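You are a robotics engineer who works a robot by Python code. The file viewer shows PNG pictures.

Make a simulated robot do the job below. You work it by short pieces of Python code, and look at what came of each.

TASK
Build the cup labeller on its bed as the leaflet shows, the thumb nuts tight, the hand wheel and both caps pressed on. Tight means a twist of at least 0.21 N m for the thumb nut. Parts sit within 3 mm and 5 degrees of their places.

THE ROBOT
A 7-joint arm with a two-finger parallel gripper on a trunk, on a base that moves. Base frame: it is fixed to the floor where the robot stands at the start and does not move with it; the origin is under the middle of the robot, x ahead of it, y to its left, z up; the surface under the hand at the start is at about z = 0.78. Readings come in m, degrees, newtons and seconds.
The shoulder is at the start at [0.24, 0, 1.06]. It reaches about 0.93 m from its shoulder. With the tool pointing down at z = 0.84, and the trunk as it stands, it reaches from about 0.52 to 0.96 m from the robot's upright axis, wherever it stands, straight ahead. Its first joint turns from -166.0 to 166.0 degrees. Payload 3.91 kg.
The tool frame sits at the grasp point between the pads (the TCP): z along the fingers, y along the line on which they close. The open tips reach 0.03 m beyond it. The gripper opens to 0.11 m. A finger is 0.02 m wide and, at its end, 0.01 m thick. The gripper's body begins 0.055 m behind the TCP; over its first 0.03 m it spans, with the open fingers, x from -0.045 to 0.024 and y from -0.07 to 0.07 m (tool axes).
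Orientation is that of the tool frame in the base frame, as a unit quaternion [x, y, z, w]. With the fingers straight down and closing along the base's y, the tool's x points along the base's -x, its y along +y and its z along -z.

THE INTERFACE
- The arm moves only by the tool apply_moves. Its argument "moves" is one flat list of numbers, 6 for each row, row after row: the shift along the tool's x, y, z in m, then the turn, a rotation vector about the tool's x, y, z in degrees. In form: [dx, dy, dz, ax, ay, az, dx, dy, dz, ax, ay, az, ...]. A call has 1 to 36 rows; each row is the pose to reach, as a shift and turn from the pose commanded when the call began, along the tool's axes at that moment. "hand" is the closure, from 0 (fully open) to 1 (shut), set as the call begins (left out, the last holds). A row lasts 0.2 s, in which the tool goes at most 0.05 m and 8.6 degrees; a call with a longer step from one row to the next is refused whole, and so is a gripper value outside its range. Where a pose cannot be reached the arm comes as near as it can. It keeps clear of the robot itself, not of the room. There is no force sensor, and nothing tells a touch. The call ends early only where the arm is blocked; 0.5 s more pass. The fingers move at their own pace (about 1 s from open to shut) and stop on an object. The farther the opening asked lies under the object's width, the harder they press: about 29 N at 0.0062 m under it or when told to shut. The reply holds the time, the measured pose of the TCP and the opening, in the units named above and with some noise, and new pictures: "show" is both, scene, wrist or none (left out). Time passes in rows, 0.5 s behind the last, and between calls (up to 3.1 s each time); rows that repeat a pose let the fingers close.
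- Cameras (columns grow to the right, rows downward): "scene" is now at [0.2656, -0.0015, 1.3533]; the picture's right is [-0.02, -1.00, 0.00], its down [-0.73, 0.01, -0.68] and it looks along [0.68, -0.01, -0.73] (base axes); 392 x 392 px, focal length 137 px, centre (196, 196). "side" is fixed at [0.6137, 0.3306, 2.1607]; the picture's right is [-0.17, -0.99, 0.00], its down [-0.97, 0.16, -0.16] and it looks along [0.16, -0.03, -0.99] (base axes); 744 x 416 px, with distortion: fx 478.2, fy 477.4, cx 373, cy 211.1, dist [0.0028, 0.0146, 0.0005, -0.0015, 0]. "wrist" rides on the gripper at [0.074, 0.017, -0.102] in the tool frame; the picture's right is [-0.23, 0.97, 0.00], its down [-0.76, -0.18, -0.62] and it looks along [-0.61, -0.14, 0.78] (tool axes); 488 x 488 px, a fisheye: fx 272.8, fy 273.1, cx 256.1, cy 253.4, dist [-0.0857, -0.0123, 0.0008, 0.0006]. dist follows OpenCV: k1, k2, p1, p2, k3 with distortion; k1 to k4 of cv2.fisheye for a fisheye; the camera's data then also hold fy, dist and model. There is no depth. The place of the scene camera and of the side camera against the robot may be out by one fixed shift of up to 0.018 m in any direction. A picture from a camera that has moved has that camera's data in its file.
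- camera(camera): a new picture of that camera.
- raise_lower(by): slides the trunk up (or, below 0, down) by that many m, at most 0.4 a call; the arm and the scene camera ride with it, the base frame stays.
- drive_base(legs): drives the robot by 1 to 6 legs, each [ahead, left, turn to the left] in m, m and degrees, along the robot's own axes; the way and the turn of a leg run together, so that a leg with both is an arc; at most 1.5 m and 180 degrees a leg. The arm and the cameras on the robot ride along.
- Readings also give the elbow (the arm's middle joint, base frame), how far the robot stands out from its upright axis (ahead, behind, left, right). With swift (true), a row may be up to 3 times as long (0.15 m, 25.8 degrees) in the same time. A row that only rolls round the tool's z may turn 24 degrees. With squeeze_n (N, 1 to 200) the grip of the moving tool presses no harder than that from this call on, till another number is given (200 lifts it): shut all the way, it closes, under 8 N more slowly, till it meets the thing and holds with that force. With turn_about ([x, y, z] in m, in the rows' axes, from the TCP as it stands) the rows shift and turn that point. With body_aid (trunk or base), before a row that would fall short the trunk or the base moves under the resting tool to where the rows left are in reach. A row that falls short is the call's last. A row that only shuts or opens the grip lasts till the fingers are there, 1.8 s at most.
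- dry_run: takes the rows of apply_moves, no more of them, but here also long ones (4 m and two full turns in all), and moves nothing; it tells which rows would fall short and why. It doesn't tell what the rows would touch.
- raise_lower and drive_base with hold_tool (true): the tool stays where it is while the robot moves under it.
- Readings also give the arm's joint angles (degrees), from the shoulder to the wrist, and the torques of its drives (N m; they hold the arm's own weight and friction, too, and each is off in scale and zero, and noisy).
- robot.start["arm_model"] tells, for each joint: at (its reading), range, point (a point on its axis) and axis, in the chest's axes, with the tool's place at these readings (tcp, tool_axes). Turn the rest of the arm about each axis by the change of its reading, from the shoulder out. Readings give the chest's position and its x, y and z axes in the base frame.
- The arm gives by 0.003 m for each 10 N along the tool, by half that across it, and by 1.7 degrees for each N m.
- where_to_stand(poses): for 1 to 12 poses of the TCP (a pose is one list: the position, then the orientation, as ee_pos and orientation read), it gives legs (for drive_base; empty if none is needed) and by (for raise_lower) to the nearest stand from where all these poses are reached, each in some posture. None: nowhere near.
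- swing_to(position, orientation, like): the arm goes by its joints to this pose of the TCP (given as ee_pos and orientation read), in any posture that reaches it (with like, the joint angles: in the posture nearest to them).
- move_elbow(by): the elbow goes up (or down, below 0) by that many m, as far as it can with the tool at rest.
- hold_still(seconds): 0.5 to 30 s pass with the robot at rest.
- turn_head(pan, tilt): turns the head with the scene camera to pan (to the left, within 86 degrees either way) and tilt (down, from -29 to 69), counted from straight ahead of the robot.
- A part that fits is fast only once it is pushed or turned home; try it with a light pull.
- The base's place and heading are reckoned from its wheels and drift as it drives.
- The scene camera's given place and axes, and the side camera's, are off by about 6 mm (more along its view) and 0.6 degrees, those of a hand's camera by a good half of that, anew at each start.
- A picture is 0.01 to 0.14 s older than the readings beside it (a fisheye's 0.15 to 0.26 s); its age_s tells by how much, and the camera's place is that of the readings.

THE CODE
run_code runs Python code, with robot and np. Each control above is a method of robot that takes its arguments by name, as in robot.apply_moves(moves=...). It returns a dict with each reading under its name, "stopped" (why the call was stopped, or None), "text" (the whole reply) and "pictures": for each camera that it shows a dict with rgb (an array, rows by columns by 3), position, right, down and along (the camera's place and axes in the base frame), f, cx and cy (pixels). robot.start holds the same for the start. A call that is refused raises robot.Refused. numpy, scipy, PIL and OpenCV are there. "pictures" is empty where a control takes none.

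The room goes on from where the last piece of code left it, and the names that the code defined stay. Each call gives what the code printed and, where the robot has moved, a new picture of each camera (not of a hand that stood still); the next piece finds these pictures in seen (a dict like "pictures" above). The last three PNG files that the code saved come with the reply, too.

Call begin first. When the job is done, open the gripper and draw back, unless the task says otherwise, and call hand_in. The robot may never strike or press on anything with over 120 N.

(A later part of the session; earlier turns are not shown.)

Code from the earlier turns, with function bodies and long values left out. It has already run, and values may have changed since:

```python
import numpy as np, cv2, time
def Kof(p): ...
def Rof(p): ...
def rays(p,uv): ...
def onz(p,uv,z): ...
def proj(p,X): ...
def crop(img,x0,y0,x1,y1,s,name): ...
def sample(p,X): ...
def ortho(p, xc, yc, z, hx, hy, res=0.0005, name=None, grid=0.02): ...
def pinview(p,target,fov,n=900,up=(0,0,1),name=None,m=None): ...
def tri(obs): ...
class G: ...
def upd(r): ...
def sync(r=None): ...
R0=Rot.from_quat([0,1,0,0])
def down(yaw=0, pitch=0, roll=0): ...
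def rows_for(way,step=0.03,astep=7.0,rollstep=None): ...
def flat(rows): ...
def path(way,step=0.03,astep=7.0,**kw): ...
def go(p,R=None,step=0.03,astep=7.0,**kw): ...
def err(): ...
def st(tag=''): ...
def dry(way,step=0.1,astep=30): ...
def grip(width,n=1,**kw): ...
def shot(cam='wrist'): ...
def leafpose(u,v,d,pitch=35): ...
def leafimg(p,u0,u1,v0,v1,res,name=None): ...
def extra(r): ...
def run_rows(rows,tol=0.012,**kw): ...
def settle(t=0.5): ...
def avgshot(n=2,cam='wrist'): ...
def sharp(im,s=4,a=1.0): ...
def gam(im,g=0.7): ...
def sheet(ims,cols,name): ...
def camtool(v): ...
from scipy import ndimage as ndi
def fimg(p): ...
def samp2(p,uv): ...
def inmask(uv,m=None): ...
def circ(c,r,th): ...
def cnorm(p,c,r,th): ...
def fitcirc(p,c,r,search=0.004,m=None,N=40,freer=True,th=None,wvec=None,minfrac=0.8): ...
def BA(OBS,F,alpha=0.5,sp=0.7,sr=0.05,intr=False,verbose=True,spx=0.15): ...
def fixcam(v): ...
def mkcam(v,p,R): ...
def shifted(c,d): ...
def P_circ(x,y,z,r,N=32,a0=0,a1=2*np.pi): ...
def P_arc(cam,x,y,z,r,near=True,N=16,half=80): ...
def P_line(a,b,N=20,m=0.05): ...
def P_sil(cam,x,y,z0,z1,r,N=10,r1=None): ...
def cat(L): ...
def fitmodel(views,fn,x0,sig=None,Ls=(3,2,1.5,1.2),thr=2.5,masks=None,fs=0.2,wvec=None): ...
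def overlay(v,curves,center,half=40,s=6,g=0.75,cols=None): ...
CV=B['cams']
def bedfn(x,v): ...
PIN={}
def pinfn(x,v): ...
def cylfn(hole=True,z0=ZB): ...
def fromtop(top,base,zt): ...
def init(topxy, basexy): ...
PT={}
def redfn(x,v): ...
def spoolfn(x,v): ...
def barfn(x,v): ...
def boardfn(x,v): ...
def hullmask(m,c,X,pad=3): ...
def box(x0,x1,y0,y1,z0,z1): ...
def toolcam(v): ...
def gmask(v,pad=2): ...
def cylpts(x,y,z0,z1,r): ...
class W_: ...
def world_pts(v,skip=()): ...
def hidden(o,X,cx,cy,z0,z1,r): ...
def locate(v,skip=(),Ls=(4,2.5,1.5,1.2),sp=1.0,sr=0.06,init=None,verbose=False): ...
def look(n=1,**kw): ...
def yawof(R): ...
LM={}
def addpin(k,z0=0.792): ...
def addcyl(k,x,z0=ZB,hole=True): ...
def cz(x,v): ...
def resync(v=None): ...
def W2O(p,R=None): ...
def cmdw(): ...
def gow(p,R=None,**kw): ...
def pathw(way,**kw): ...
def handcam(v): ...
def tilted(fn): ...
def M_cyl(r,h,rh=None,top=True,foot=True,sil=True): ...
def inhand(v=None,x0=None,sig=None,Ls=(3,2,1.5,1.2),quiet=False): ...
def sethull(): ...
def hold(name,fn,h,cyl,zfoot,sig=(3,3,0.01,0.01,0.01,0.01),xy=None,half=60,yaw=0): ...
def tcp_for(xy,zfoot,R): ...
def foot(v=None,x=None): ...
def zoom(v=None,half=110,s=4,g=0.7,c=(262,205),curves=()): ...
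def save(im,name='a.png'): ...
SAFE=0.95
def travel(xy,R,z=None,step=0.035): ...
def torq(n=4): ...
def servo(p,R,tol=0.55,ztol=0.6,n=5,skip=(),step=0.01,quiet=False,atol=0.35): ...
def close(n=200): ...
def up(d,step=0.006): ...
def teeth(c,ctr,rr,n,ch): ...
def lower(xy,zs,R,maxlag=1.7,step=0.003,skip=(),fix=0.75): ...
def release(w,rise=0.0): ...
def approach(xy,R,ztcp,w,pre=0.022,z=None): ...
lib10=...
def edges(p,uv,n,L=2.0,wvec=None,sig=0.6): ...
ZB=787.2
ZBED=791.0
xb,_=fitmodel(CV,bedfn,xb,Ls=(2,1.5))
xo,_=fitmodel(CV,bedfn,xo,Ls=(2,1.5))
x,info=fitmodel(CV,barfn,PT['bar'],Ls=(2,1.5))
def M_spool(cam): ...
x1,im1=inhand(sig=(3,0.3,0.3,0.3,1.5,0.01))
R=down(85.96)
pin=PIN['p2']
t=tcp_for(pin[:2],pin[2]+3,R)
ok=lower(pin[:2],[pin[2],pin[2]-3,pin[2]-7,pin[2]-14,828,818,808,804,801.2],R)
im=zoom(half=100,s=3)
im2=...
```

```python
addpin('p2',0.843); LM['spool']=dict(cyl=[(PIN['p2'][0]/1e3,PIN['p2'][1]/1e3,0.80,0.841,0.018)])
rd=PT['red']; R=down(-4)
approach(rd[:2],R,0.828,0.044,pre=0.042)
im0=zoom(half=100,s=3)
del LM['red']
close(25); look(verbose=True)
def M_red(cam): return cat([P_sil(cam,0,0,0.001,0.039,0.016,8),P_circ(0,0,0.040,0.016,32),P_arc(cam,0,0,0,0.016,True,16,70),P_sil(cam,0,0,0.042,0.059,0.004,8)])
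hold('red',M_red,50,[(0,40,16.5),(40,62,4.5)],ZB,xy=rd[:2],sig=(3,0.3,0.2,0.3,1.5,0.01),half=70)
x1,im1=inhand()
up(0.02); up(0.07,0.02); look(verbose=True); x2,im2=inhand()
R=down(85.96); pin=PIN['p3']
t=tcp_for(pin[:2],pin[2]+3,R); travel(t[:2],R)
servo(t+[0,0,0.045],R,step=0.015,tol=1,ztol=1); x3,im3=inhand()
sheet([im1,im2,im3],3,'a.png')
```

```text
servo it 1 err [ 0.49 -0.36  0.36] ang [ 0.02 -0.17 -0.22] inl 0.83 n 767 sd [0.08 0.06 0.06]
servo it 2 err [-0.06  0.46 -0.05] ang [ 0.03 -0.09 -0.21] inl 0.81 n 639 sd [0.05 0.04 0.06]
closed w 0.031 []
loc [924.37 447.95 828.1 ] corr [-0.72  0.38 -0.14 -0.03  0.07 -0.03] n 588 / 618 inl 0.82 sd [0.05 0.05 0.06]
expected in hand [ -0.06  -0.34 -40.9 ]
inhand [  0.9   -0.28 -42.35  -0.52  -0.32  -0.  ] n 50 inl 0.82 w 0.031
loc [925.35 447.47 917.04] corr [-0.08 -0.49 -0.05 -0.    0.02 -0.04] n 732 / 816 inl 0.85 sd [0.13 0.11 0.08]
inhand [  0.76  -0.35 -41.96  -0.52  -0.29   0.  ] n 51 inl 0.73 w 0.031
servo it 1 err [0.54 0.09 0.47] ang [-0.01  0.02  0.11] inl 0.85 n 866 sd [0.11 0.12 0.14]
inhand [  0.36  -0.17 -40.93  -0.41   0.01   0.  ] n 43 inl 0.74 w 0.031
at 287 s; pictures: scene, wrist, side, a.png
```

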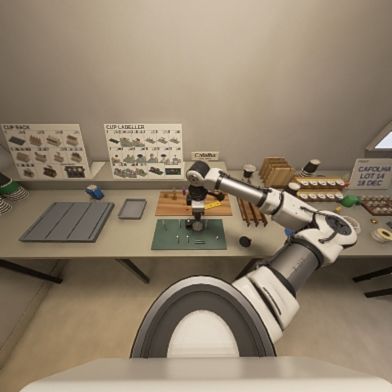

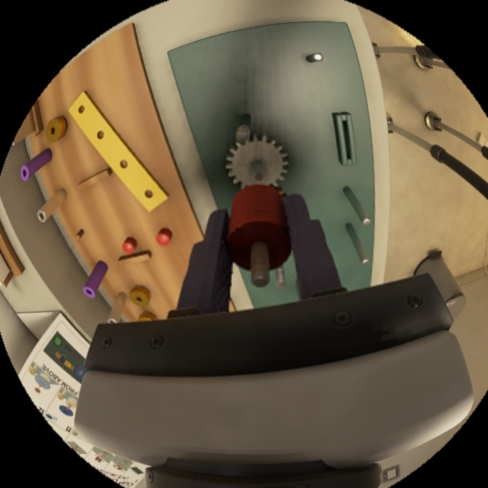

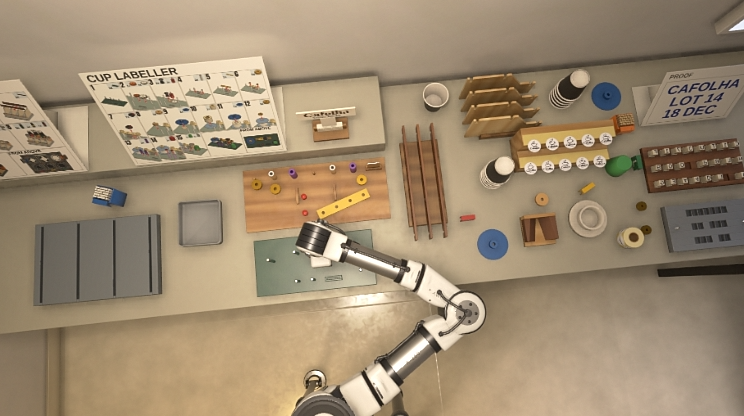

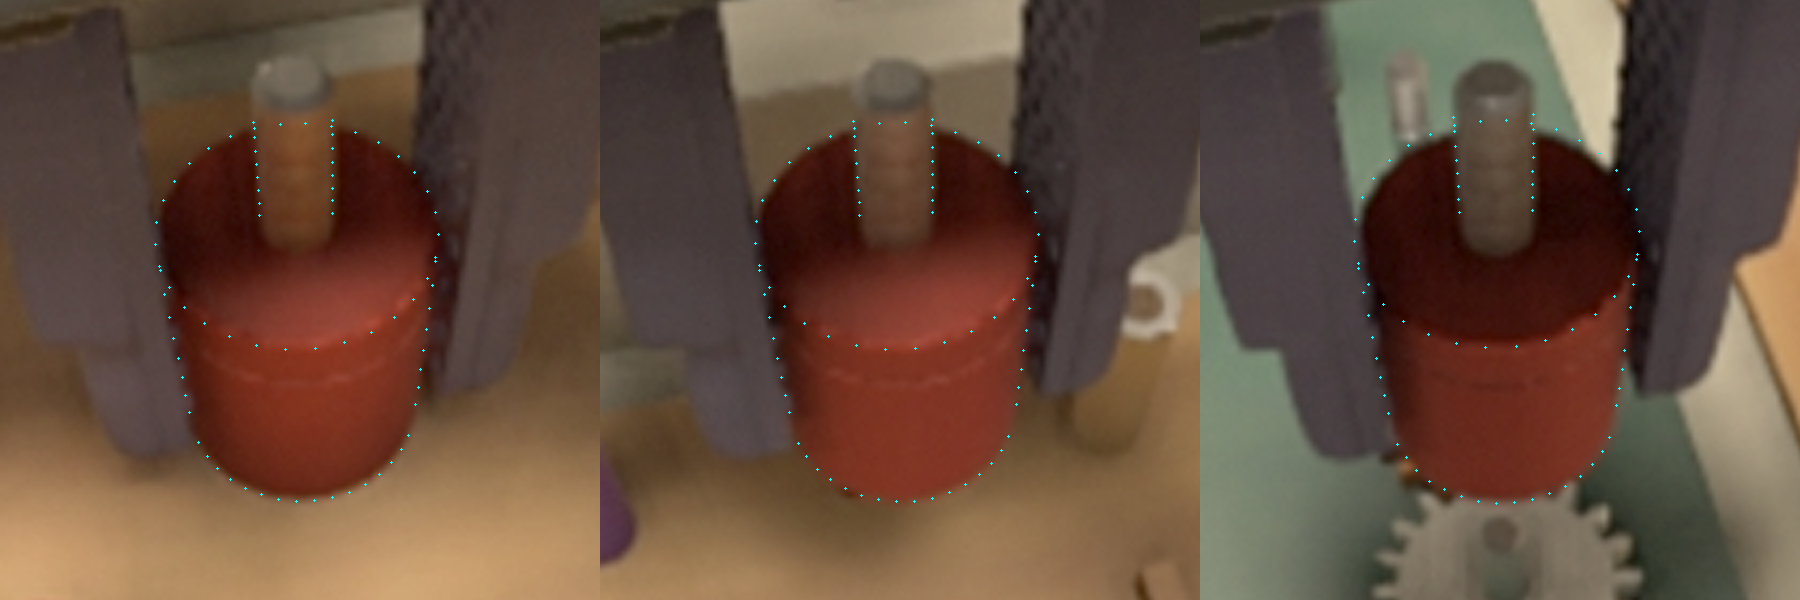

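```python
G.held['x']=np.array([0.15,-0.1,-40.9,0,0,0])
t=tcp_for(pin[:2],pin[2]+3,R); servo(t,R,step=0.008)
ok=lower(pin[:2],[pin[2],pin[2]-3,pin[2]-7,pin[2]-14,809,804,801],R)
im=zoom(half=100,s=3)
if ok:
    release(0.042); v=look(verbose=True); im2=zoom(half=100,s=3); up(0.075,0.01); v=look(verbose=True)
    sheet([im,im2,overlay(v,[],[0.726,0.465,0.82],half=60,s=5)],3,'a.png')
else: save(im)
```

```text
servo it 0 err [ 0.53 -0.52  0.42] ang [0.07 0.02 0.12] inl 0.86 n 632 sd [0.09 0.09 0.11]
foot z 830.0 err [ 0.35 -0.31  0.09] ang [0.   0.01 0.09] w 0.031 tq [ 0.12 13.04  8.26  0.58 -0.05 -0.08 -0.02] inl 0.85
foot z 827.0 err [ 0.41 -0.3   0.65] ang [0.   0.03 0.1 ] w 0.031 tq [ 0.59 12.69  8.49  0.94  0.   -0.1  -0.07] inl 0.86
foot z 823.0 err [ 0.45 -0.27  1.33] ang [0.03 0.   0.11] w 0.031 tq [ 0.34 12.63  8.35  1.05  0.01 -0.02 -0.07] inl 0.83
foot z 816.0 err [-0.41  0.16  0.4 ] ang [-0.04 -0.    0.12] w 0.031 tq [ 0.3  12.86  8.36  1.42  0.01 -0.07 -0.07] inl 0.86
foot z 809.0 err [-0.06 -0.29  0.3 ] ang [-0.03  0.02  0.12] w 0.0309 tq [ 0.14 12.77  8.66  1.5  -0.03 -0.09 -0.05] inl 0.86
foot z 804.0 err [-0.17 -0.47  0.68] ang [ 0.16 -0.09  0.14] w 0.0309 tq [ 1.29 12.94  7.95  1.13 -0.14 -0.56 -0.13] inl 0.84
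foot z 801.0 err [ 0.05 -0.34  0.45] ang [-0.01 -0.04  0.1 ] w 0.0309 tq [ 0.71 12.93  8.23  1.12 -0.08 -0.23 -0.05] inl 0.84
loc [724.5  445.38 842.35] corr [ 0.18  0.42 -0.21 -0.02  0.05  0.01] n 497 / 550 inl 0.85 sd [0.08 0.07 0.1 ]
loc [724.79 445.01 916.33] corr [ 0.4   0.11  0.55  0.01  0.04 -0.08] n 904 / 948 inl 0.85 sd [0.11 0.12 0.13]
at 302 s; pictures: scene, wrist, side, a.png
```

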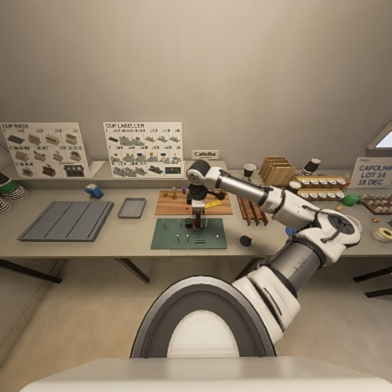

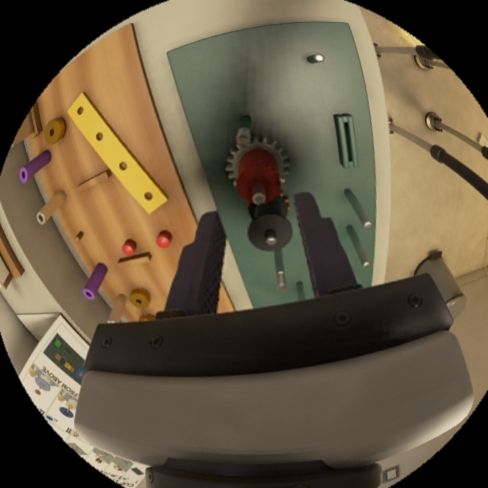

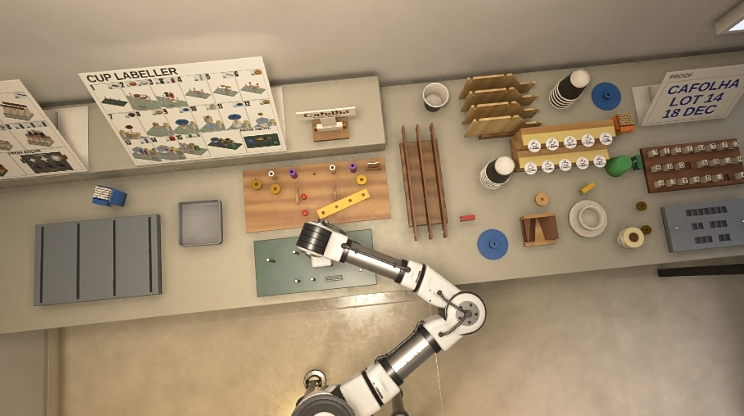

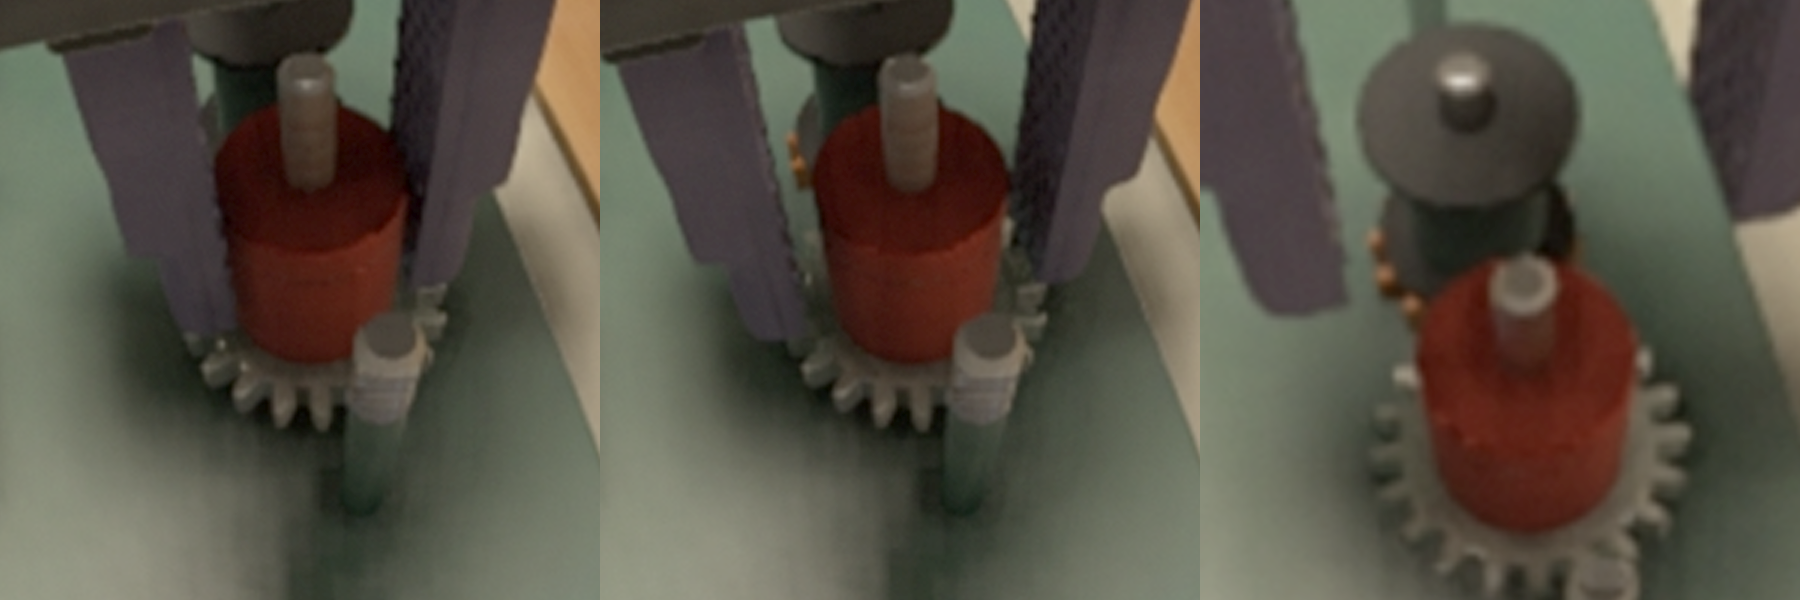

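```python
del LM['pin_p3']; LM['red']=dict(cyl=[(PIN['p3'][0]/1e3,PIN['p3'][1]/1e3,0.80,0.841,0.016),(PIN['p3'][0]/1e3,PIN['p3'][1]/1e3,0.84,0.863,0.004)])
def pick_tube(k,r,h,rh=4.6,ztcp=0.842,yaw=-4,w=None,hm=None):
    x=PT[k]; R=down(yaw)
    approach(x[:2],R,ztcp,w or (2*r+12)/1e3,pre=0.032)
    del LM[k]
    close(25); look(verbose=True)
    hold(k,M_cyl(r,hm or h,rh),h,[(0,h,r+0.5)],ZB,xy=x[:2],sig=(1,0.3,0.03,0.3,1.5,0.01),half=60)
    x1,im1=inhand()
    up(0.02); up(0.06,0.02); look(verbose=True); x2,im2=inhand()
    return [im1,im2]
def hover(pin,R,clear=0.03):
    t=tcp_for(pin[:2],pin[2]+3,R); travel(t[:2],R,z=max(SAFE,t[2]+clear))
    servo(t+[0,0,0.02],R,step=0.015,tol=1,ztol=1); return inhand()
ims=pick_tube('sp1',8,52,hm=51.2)
R=down(85.96); pin=PIN['p1']
x3,im3=hover(pin,R)
sheet(ims+[im3],3,'a.png')
```

```text
servo it 1 err [ 0.13 -0.34  0.01] ang [-0.17  0.31  0.08] inl 0.76 n 739 sd [0.11 0.07 0.13]
servo it 2 err [ 0.4   0.45 -0.21] ang [-0.2   0.24  0.11] inl 0.70 n 652 sd [0.09 0.06 0.11]
closed w 0.0153 []
loc [964.06 566.1  841.75] corr [ 0.2   0.38 -0.37  0.07  0.05 -0.03] n 590 / 626 inl 0.71 sd [0.09 0.07 0.11]
expected in hand [ -0.16  -0.25 -54.56]
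inhand [ -0.19  -0.21 -54.56  -0.36  -0.48  -0.  ] n 54 inl 0.57 w 0.0153
loc [964.47 564.94 921.34] corr [-0.74  0.43  1.26 -0.    0.03  0.02] n 734 / 759 inl 0.81 sd [0.16 0.11 0.16]
inhand [  0.1   -0.22 -54.56  -0.42  -0.83  -0.  ] n 52 inl 0.71 w 0.0153
servo it 2 err [0.33 0.43 0.33] ang [ 0.02 -0.11 -0.1 ] inl 0.87 n 707 sd [0.13 0.15 0.15]
inhand [  0.09  -0.17 -54.56  -0.25  -0.61  -0.  ] n 50 inl 0.72 w 0.0153
at 324 s; pictures: scene, wrist, side, a.png
```

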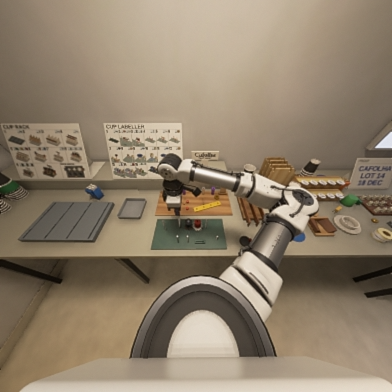

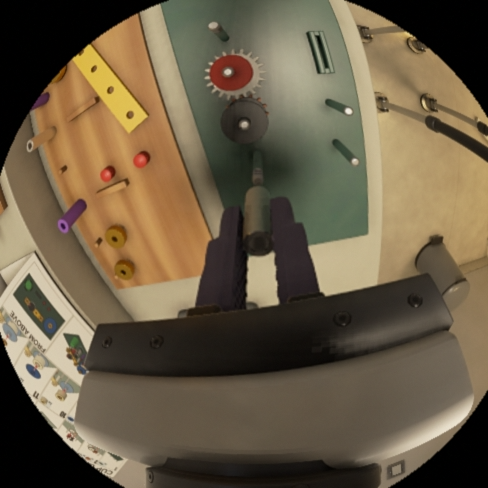

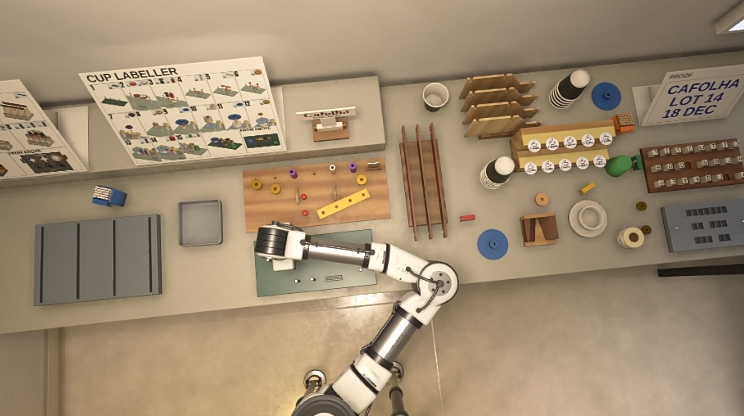

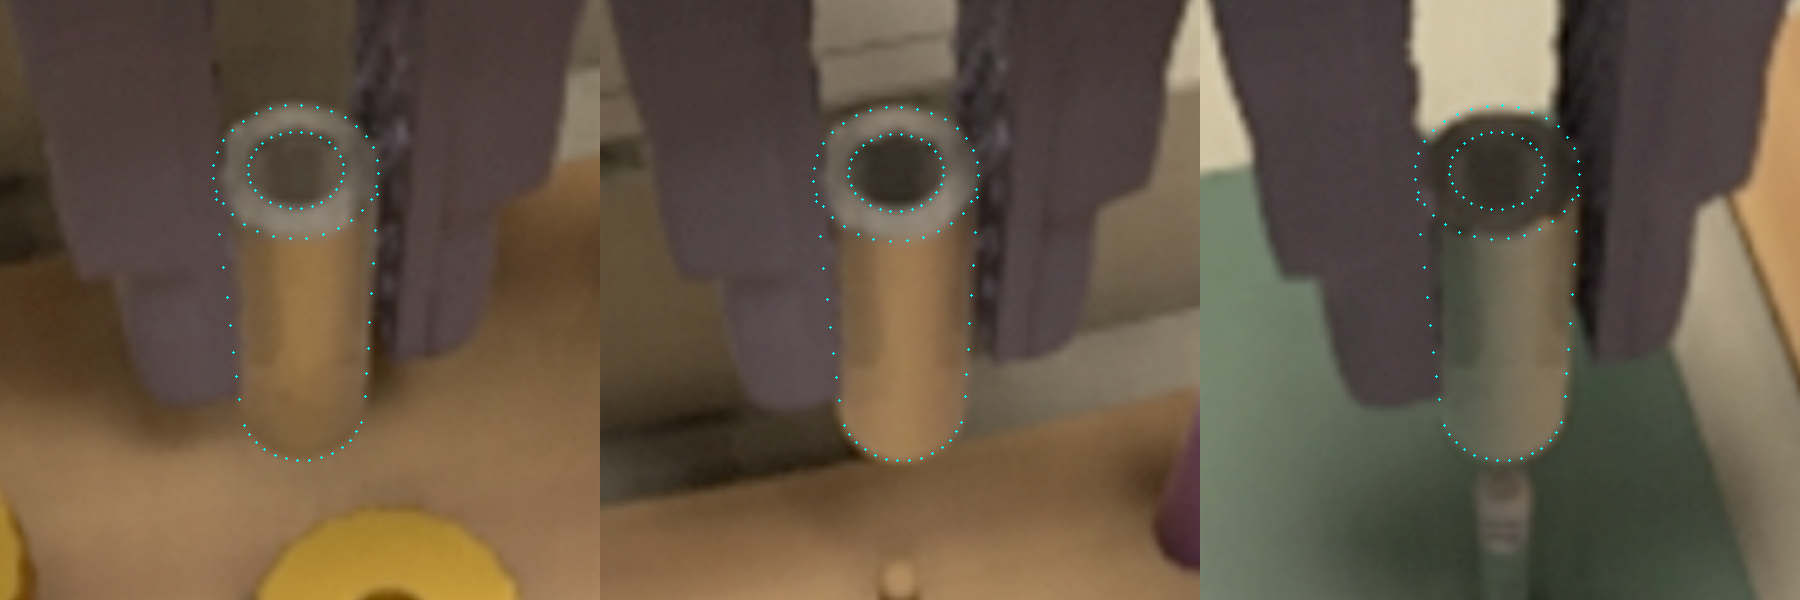

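```python
def insert(pin,R,zend,wopen,rise=0.075,mid=12,skip=()):
    t=tcp_for(pin[:2],pin[2]+3,R); servo(t,R,step=0.006,skip=skip)
    zs=[z for z in (pin[2],pin[2]-3,pin[2]-7) if z>zend+4]; z=zs[-1]
    while z-mid>zend+5: z-=mid; zs.append(z)
    zs+=[zend+3,zend]
    ok=lower(pin[:2],zs,R,skip=skip)
    ims=[zoom(half=100,s=3)]
    if ok:
        release(wopen); v=look(verbose=True,skip=skip); ims.append(zoom(half=100,s=3)); up(rise,0.01); v=look(verbose=True)
        ims.append(overlay(v,[],np.r_[pin[:2],zend+20]/1e3,half=60,s=5))
    return ok,ims
G.held['x']=np.array([-0.05,-0.1,-54.56,0,0,0])
ok,ims=insert(pin,R,ZBED,0.026)
sheet(ims,3,'a.png')
if ok:
    addpin('p1',0.845); addcyl('spacer1',[pin[0],pin[1],842,8,4.6],ZBED); LM['spacer1']['fn']=None
    ims=pick_tube('sp2',8,52,hm=51.2)
    R=down(85.96); pin=PIN['p4']
    x3,im3=hover(pin,R)
    sheet(ims+[im3],3,'b.png')
```

```text
servo it 2 err [-0.52 -0.22 -0.28] ang [-0.   -0.1  -0.08] inl 0.86 n 679 sd [0.11 0.13 0.13]
foot z 864.5 err [-0.44 -0.31 -0.25] ang [ 0.05 -0.06 -0.07] w 0.0153 tq [ 0.58 13.26  8.06  0.2  -0.01 -0.09 -0.1 ] inl 0.87
foot z 861.5 err [ 0.57 -0.29 -0.33] ang [ 0.   -0.06 -0.08] w 0.0153 tq [ 0.34 13.17  8.39 -0.02 -0.06  0.    0.04] inl 0.84
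foot z 857.5 err [-0.35 -0.25  0.49] ang [ 0.01 -0.04 -0.08] w 0.0153 tq [ 0.46 12.72  8.84 -0.05 -0.03  0.04 -0.07] inl 0.85
foot z 845.5 err [-0.3   0.07 -0.88] ang [ 0.03 -0.07 -0.07] w 0.0153 tq [ 0.27 13.41  8.41  0.23  0.06 -0.1  -0.05] inl 0.84
foot z 833.5 err [-0.14 -0.31 -0.36] ang [ 0.06 -0.06 -0.06] w 0.0153 tq [ 0.34 12.52  8.31  0.41  0.   -0.14 -0.03] inl 0.82
foot z 821.5 err [-0.5   0.24 -0.61] ang [ 0.04 -0.2  -0.1 ] w 0.0153 tq [ 0.85 12.23  7.31  0.98  0.48 -0.33  0.  ] inl 0.81
foot z 809.5 err [-0.25  0.08 -0.9 ] ang [-0.08 -0.08 -0.08] w 0.0153 tq [ 0.54 12.75  8.31  0.91  0.05 -0.1  -0.04] inl 0.79
foot z 797.5 err [-0.02 -0.11  0.02] ang [ 0.02 -0.05 -0.07] w 0.0153 tq [ 0.77 13.31  7.82  0.81  0.09 -0.54 -0.08] inl 0.83
foot z 794.0 err [-0.22  0.18 -0.4 ] ang [-0.04 -0.1  -0.14] w 0.0153 tq [ 0.79 12.37  7.5   1.79  0.46 -0.32 -0.09] inl 0.79
foot z 791.0 err [-0.18  0.17  0.01] ang [-0.06 -0.08 -0.11] w 0.0153 tq [-0.09 12.82  7.83  1.14  0.08 -0.04 -0.06] inl 0.78
loc [730.17 530.78 845.05] corr [ 0.1   0.18 -0.11 -0.04  0.08  0.04] n 471 / 506 inl 0.78 sd [0.07 0.08 0.12]
loc [729.54 529.84 919.01] corr [-1.02 -1.17 -0.05 -0.    0.07  0.07] n 665 / 707 inl 0.89 sd [0.1  0.13 0.13]
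servo it 1 err [-0.14  0.31 -0.37] ang [ 0.05 -0.15 -0.06] inl 0.80 n 613 sd [0.09 0.08 0.09]
servo it 3 err [0.21 0.4  0.15] ang [ 0.08 -0.18 -0.04] inl 0.77 n 520 sd [0.06 0.06 0.08]
closed w 0.0152 []
loc [951.45 392.86 842.16] corr [-0.99 -0.5  -0.21 -0.06  0.05  0.01] n 454 / 488 inl 0.79 sd [0.07 0.07 0.08]
expected in hand [ -0.33  -0.64 -54.96]
inhand [ -0.25   0.04 -54.96  -0.02  -0.1    0.  ] n 50 inl 0.52 w 0.0152
loc [951.26 392.99 922.37] corr [-0.01 -0.04  0.15 -0.02  0.   -0.01] n 641 / 677 inl 0.77 sd [0.15 0.13 0.12]
inhand [  0.13   0.02 -54.96  -0.18  -0.65   0.  ] n 52 inl 0.71 w 0.0152
servo it 0 err [0.8  0.28 0.98] ang [-0.31  0.31 -0.01] inl 0.87 n 747 sd [0.15 0.18 0.16]
inhand [  0.1    0.04 -54.96  -0.14  -0.26   0.  ] n 51 inl 0.63 w 0.0152
at 365 s; pictures: scene, wrist, side, a.png, b.png
```

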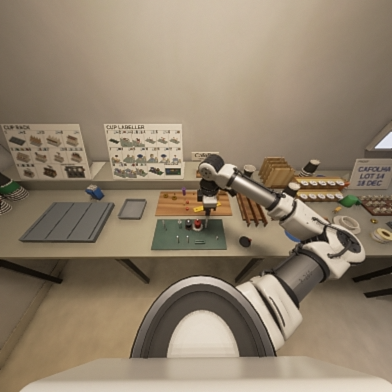

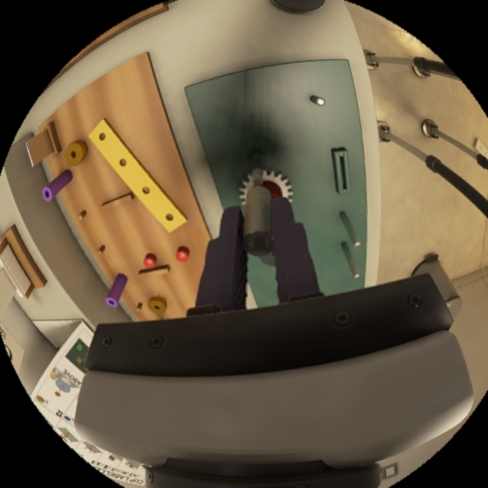

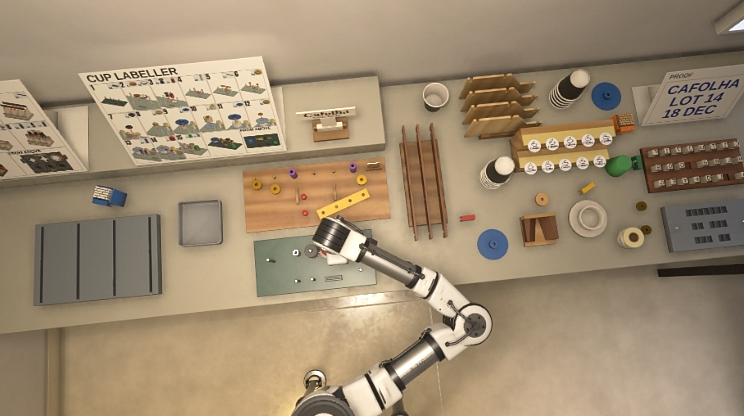

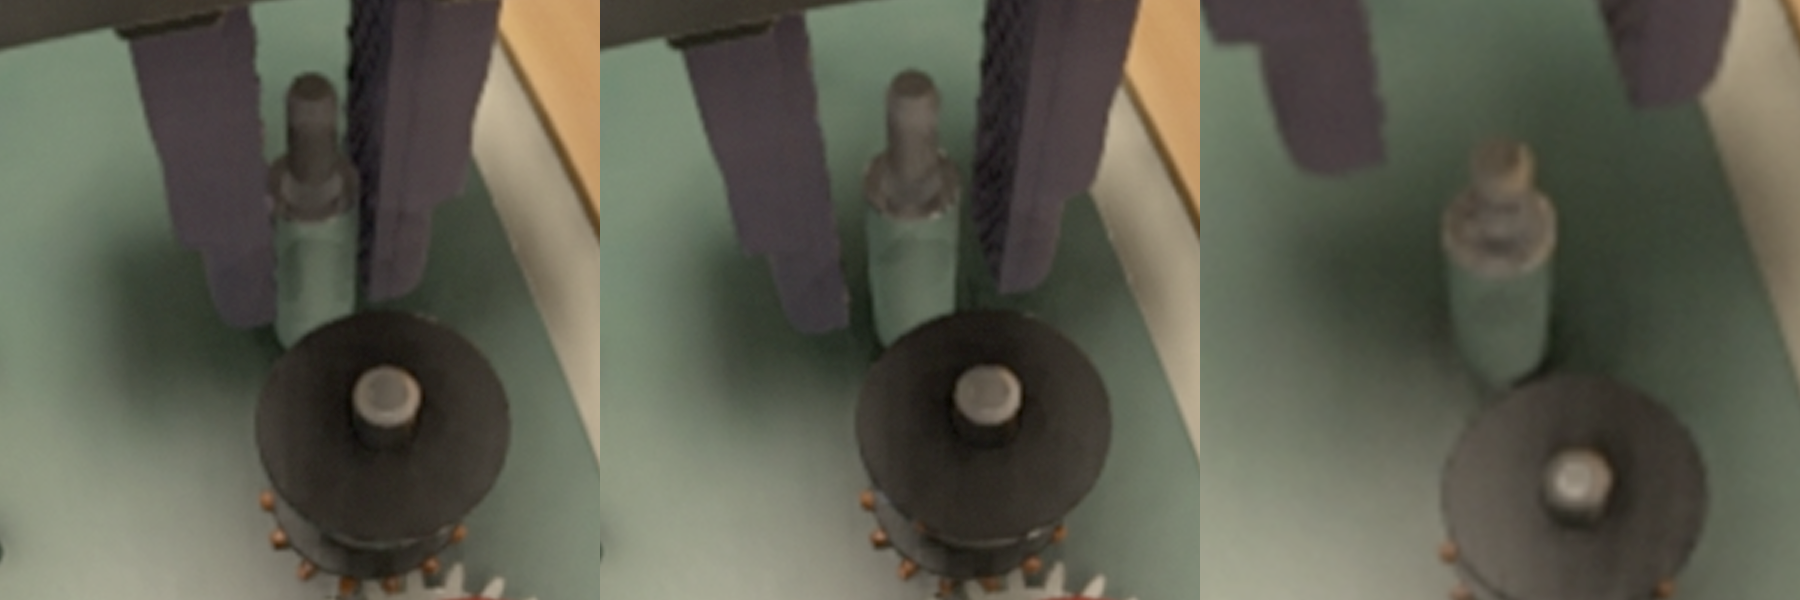

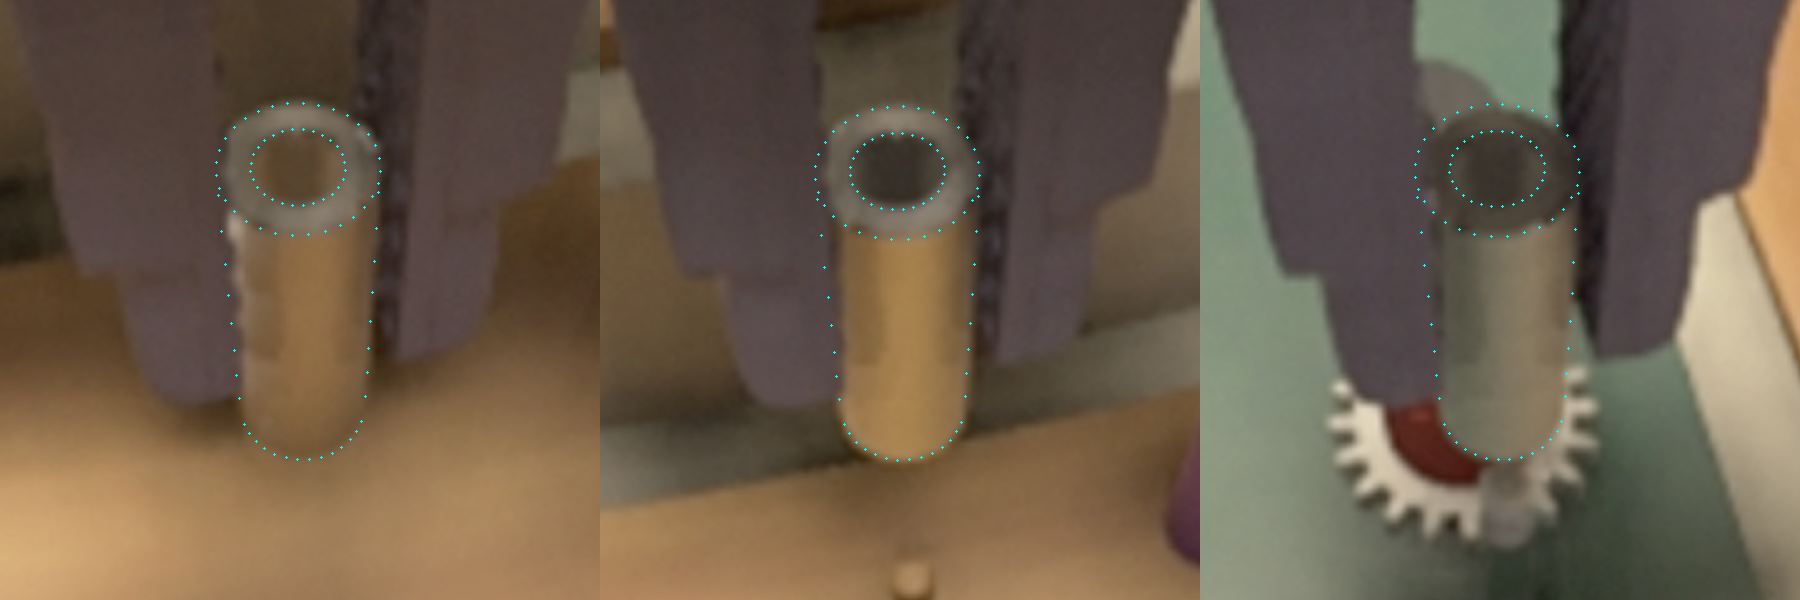

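```python
G.held['x']=np.array([-0.05,0,-54.96,0,0,0])
ok,ims=insert(pin,R,ZBED,0.026)
sheet(ims,3,'a.png')
if ok:
    addpin('p4',0.845); addcyl('spacer2',[pin[0],pin[1],842,8,4.6],ZBED); LM['spacer2']['fn']=None
    bx=PT['bar']; a=np.radians(bx[2]); ex=np.array([np.cos(a),np.sin(a)]); ey=np.array([-np.sin(a),np.cos(a)])
    gp=bx[:2]-12*ey; R=down(90+bx[2])
    travel(gp/1e3,R); grip(0.038)
    v=servo(np.r_[gp/1e3,0.845],R,step=0.02,tol=1,ztol=1)
    fp=[cat([P_line(np.r_[gp+s*ex*u0+ey*w0,z]/1e3,np.r_[gp+s*ex*u1+ey*w1,z]/1e3,6,0) for (u0,w0,u1,w1) in ((19,-10,19,10),(30,-10,30,10),(19,10,30,10),(19,-10,30,-10))]) for s in (1,-1) for z in (ZB,)]
    sheet([overlay(CV[8],fp,[0.87,0.385,0.79],half=50,s=6),overlay(CV[7],fp,[0.87,0.385,0.79],half=50,s=6),zoom(half=100,s=3,curves=fp)],3,'b.png')
```

```text
servo it 1 err [-0.44 -0.31  0.05] ang [ 0.15 -0.16  0.04] inl 0.86 n 661 sd [0.14 0.16 0.14]
foot z 864.2 err [-0.52  0.02 -1.03] ang [ 0.1  -0.16 -0.01] w 0.0152 tq [ 0.16 12.96  8.59  0.38  0.   -0.07 -0.06] inl 0.86
foot z 861.2 err [-0.61 -0.15 -0.7 ] ang [ 0.13 -0.22  0.  ] w 0.0152 tq [ 0.43 13.39  8.13  0.02 -0.05 -0.08 -0.01] inl 0.86
foot z 857.2 err [ 0.01 -0.69 -1.39] ang [ 0.16 -0.22 -0.01] w 0.0152 tq [ 0.57 13.43  8.   -0.02 -0.03 -0.11 -0.04] inl 0.87
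foot z 845.2 err [-0.39  0.16 -1.09] ang [ 0.12  0.16 -0.03] w 0.0152 tq [ 0.34 12.94  8.14  0.99  0.11 -0.16 -0.02] inl 0.89
foot z 833.2 err [-0.6  -0.   -0.11] ang [ 0.15 -0.08 -0.05] w 0.0152 tq [ 0.67 12.54  7.24  0.93  0.37 -0.45 -0.09] inl 0.88
foot z 821.2 err [-0.13 -0.19 -0.75] ang [ 0.11  0.18 -0.03] w 0.0152 tq [ 0.03 12.61  8.01  0.59 -0.02 -0.21 -0.07] inl 0.88
foot z 809.2 err [-0.14 -0.11 -0.33] ang [ 0.07  0.18 -0.07] w 0.0152 tq [ 0.11 13.15  8.    1.23  0.   -0.04 -0.04] inl 0.88
foot z 797.2 err [ 0.04 -0.19 -0.36] ang [ 0.1   0.24 -0.03] w 0.0152 tq [ 0.04 12.17  7.79  0.99 -0.01 -0.15 -0.07] inl 0.91
foot z 794.0 err [-0.16  0.07 -1.  ] ang [ 0.13  0.16 -0.05] w 0.0152 tq [ 0.1  12.5   7.83  1.11 -0.01 -0.15 -0.15] inl 0.90
foot z 791.0 err [-0.11  0.03  0.35] ang [ 0.1   0.16 -0.03] w 0.0152 tq [ 0.41 12.22  7.14  1.12  0.12 -0.08 -0.02] inl 0.91
loc [721.45 404.03 845.34] corr [-0.01 -0.52 -0.3  -0.06  0.06  0.02] n 383 / 413 inl 0.87 sd [0.1  0.09 0.11]
loc [720.49 404.1  919.87] corr [ 0.11  0.18 -0.12 -0.01  0.03  0.03] n 652 / 692 inl 0.87 sd [0.14 0.16 0.15]
servo it 2 err [-0.01  0.14 -0.55] ang [-0.14  0.03  0.01] inl 0.79 n 354 sd [0.08 0.07 0.1 ]
at 392 s; pictures: scene, wrist, side, a.png, b.png
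```

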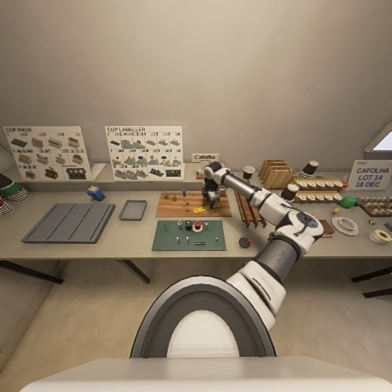

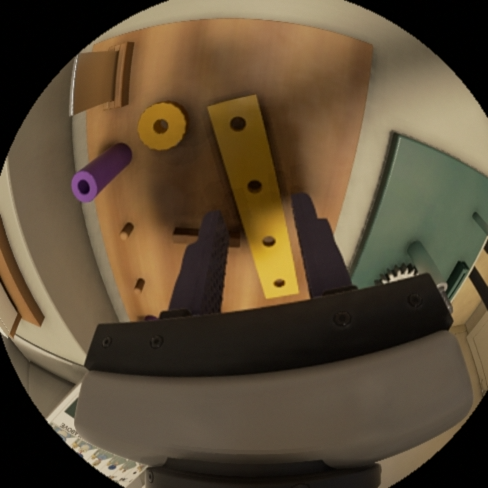

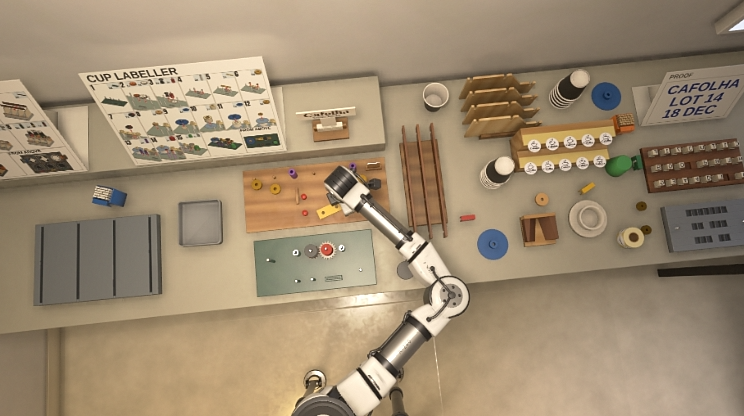

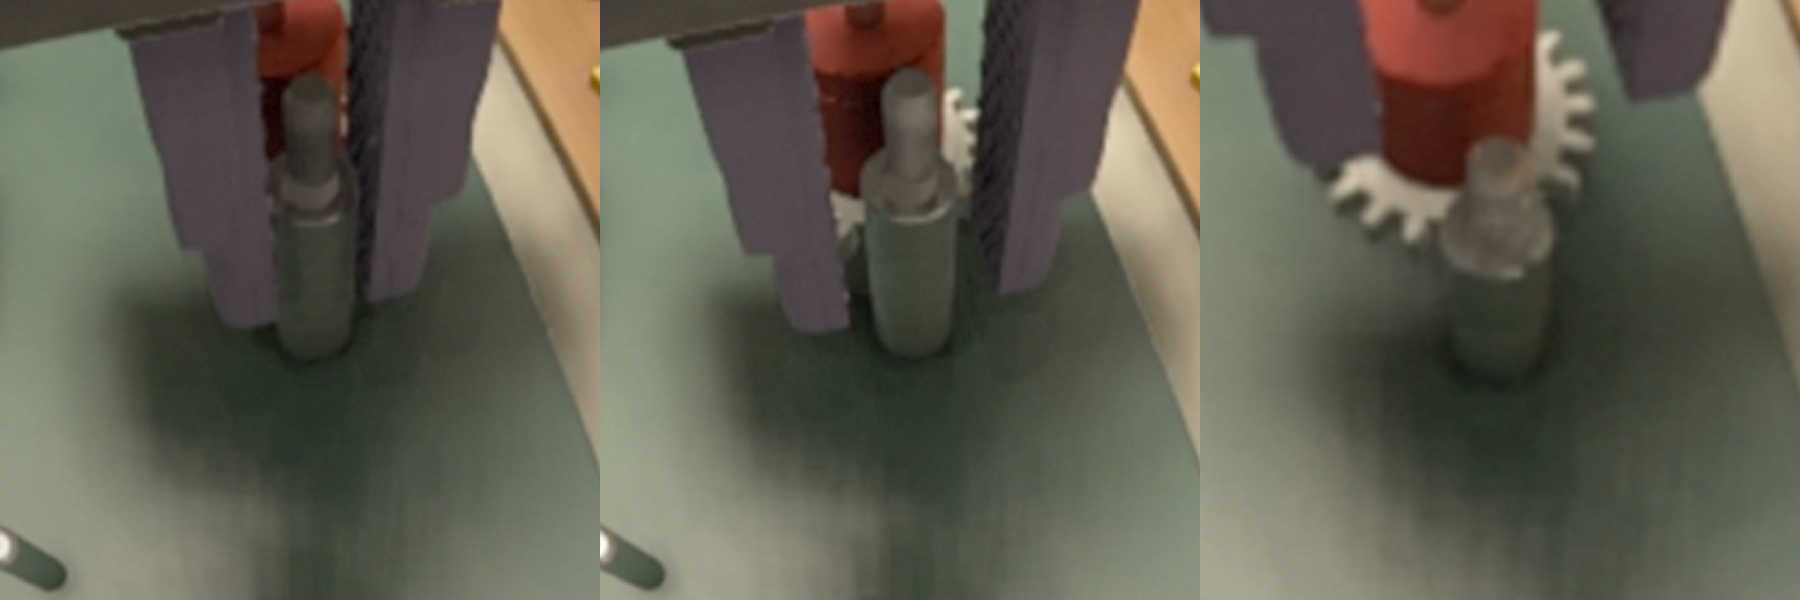

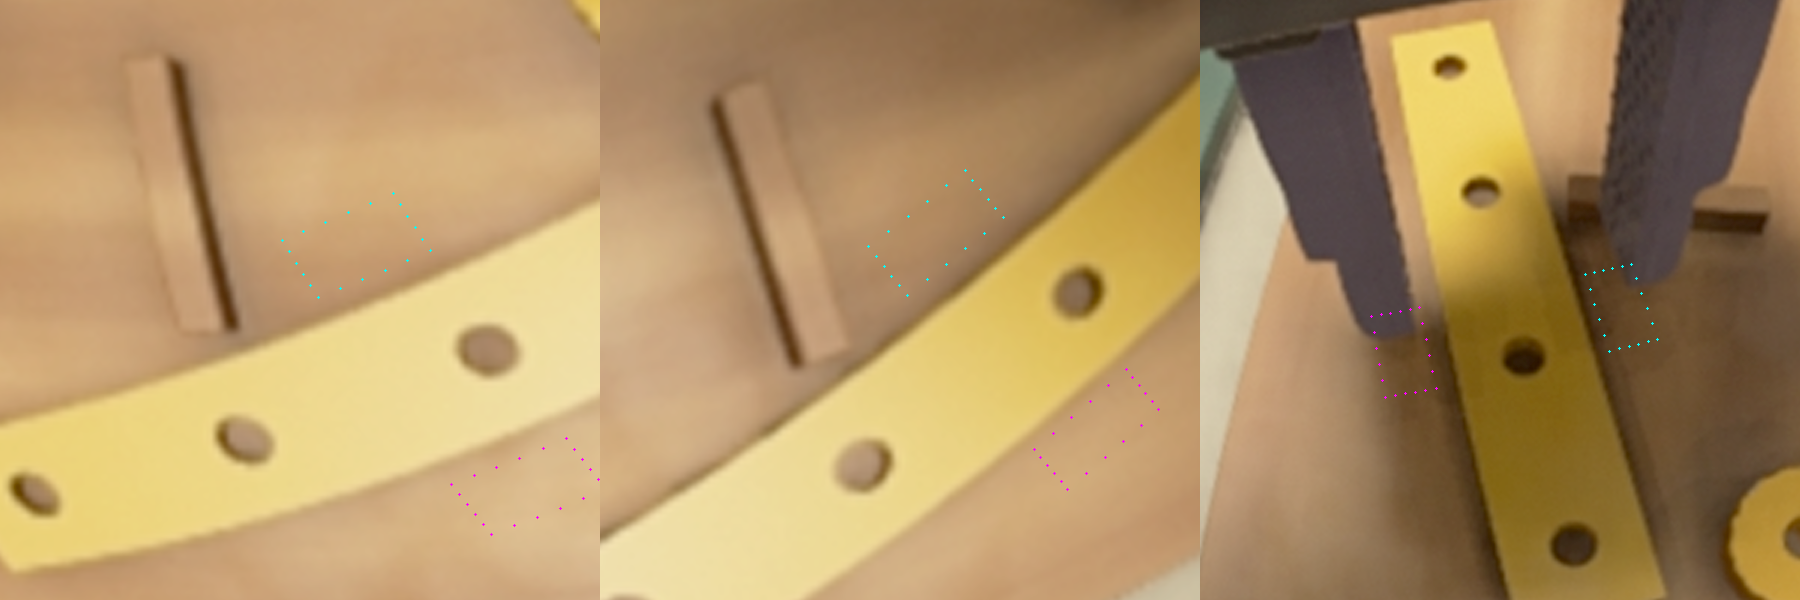

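```python
gp=bx[:2]-8*ey
servo(np.r_[gp/1e3,0.830],R,step=0.01)
servo(np.r_[gp/1e3,0.8183],R,step=0.005,ztol=0.5)
del LM['bar']
close(200); look(verbose=True)
def M_bar(cam):
    z=0.0063
    L=[P_line([-0.079,s*0.0139,z],[0.079,s*0.0139,z],30,0.02) for s in (1,-1)]+[P_line([-0.0789,-0.014,z],[-0.0789,0.014,z],8,0.1)]
    return cat(L+[P_circ(s,0,z,0.0047,24) for s in (-0.0635,-0.0215,0.0215,0.0635)])
hold('bar',M_bar,6,[],ZB,xy=bx[:2],sig=(2,0.5,0.05,0.2,1,1),half=110)
def barhull():
    x=G.held['x']; G.held['hull']=[R0.inv().apply(box(a,a+0.02,-0.0145,0.0145,0,0.007)+x[:3]/1e3) for a in np.arange(-0.08,0.079,0.02)]
barhull()
x1,im1=inhand()
up(0.02); look(verbose=True); x2,im2=inhand()
up(0.09,0.02); look(verbose=True); x3,im3=inhand()
sheet([im1,im2,im3],3,'a.png')
```

```text
servo it 1 err [ 0.11  0.14 -0.37] ang [-0.12  0.07  0.08] inl 0.76 n 325 sd [0.06 0.07 0.1 ]
servo it 1 err [-0.17  0.09  0.14] ang [-0.12  0.14  0.06] inl 0.74 n 296 sd [0.06 0.06 0.1 ]
closed w 0.0272 []
loc [853.17 372.24 818.48] corr [-0.19  0.4   0.21  0.01  0.01 -0.01] n 196 / 242 inl 0.69 sd [0.09 0.08 0.1 ]
expected in hand [  7.87  -0.3  -31.28]
inhand [  8.04   0.06 -31.27  -0.04  -0.13  -0.14] n 111 inl 0.97 w 0.0272
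loc [853.34 372.35 837.93] corr [-0.87  0.46 -0.04 -0.   -0.01 -0.07] n 227 / 265 inl 0.70 sd [0.12 0.08 0.11]
inhand [  7.98   0.02 -31.26  -0.04  -0.03  -0.23] n 101 inl 0.90 w 0.0272
loc [852.38 373.32 928.89] corr [ 0.61  0.58  0.62  0.01 -0.06  0.  ] n 387 / 399 inl 0.81 sd [0.15 0.14 0.15]
inhand [  7.95  -0.01 -31.26  -0.03   0.08  -0.23] n 108 inl 0.82 w 0.0272
at 403 s; pictures: scene, wrist, side, a.png
```

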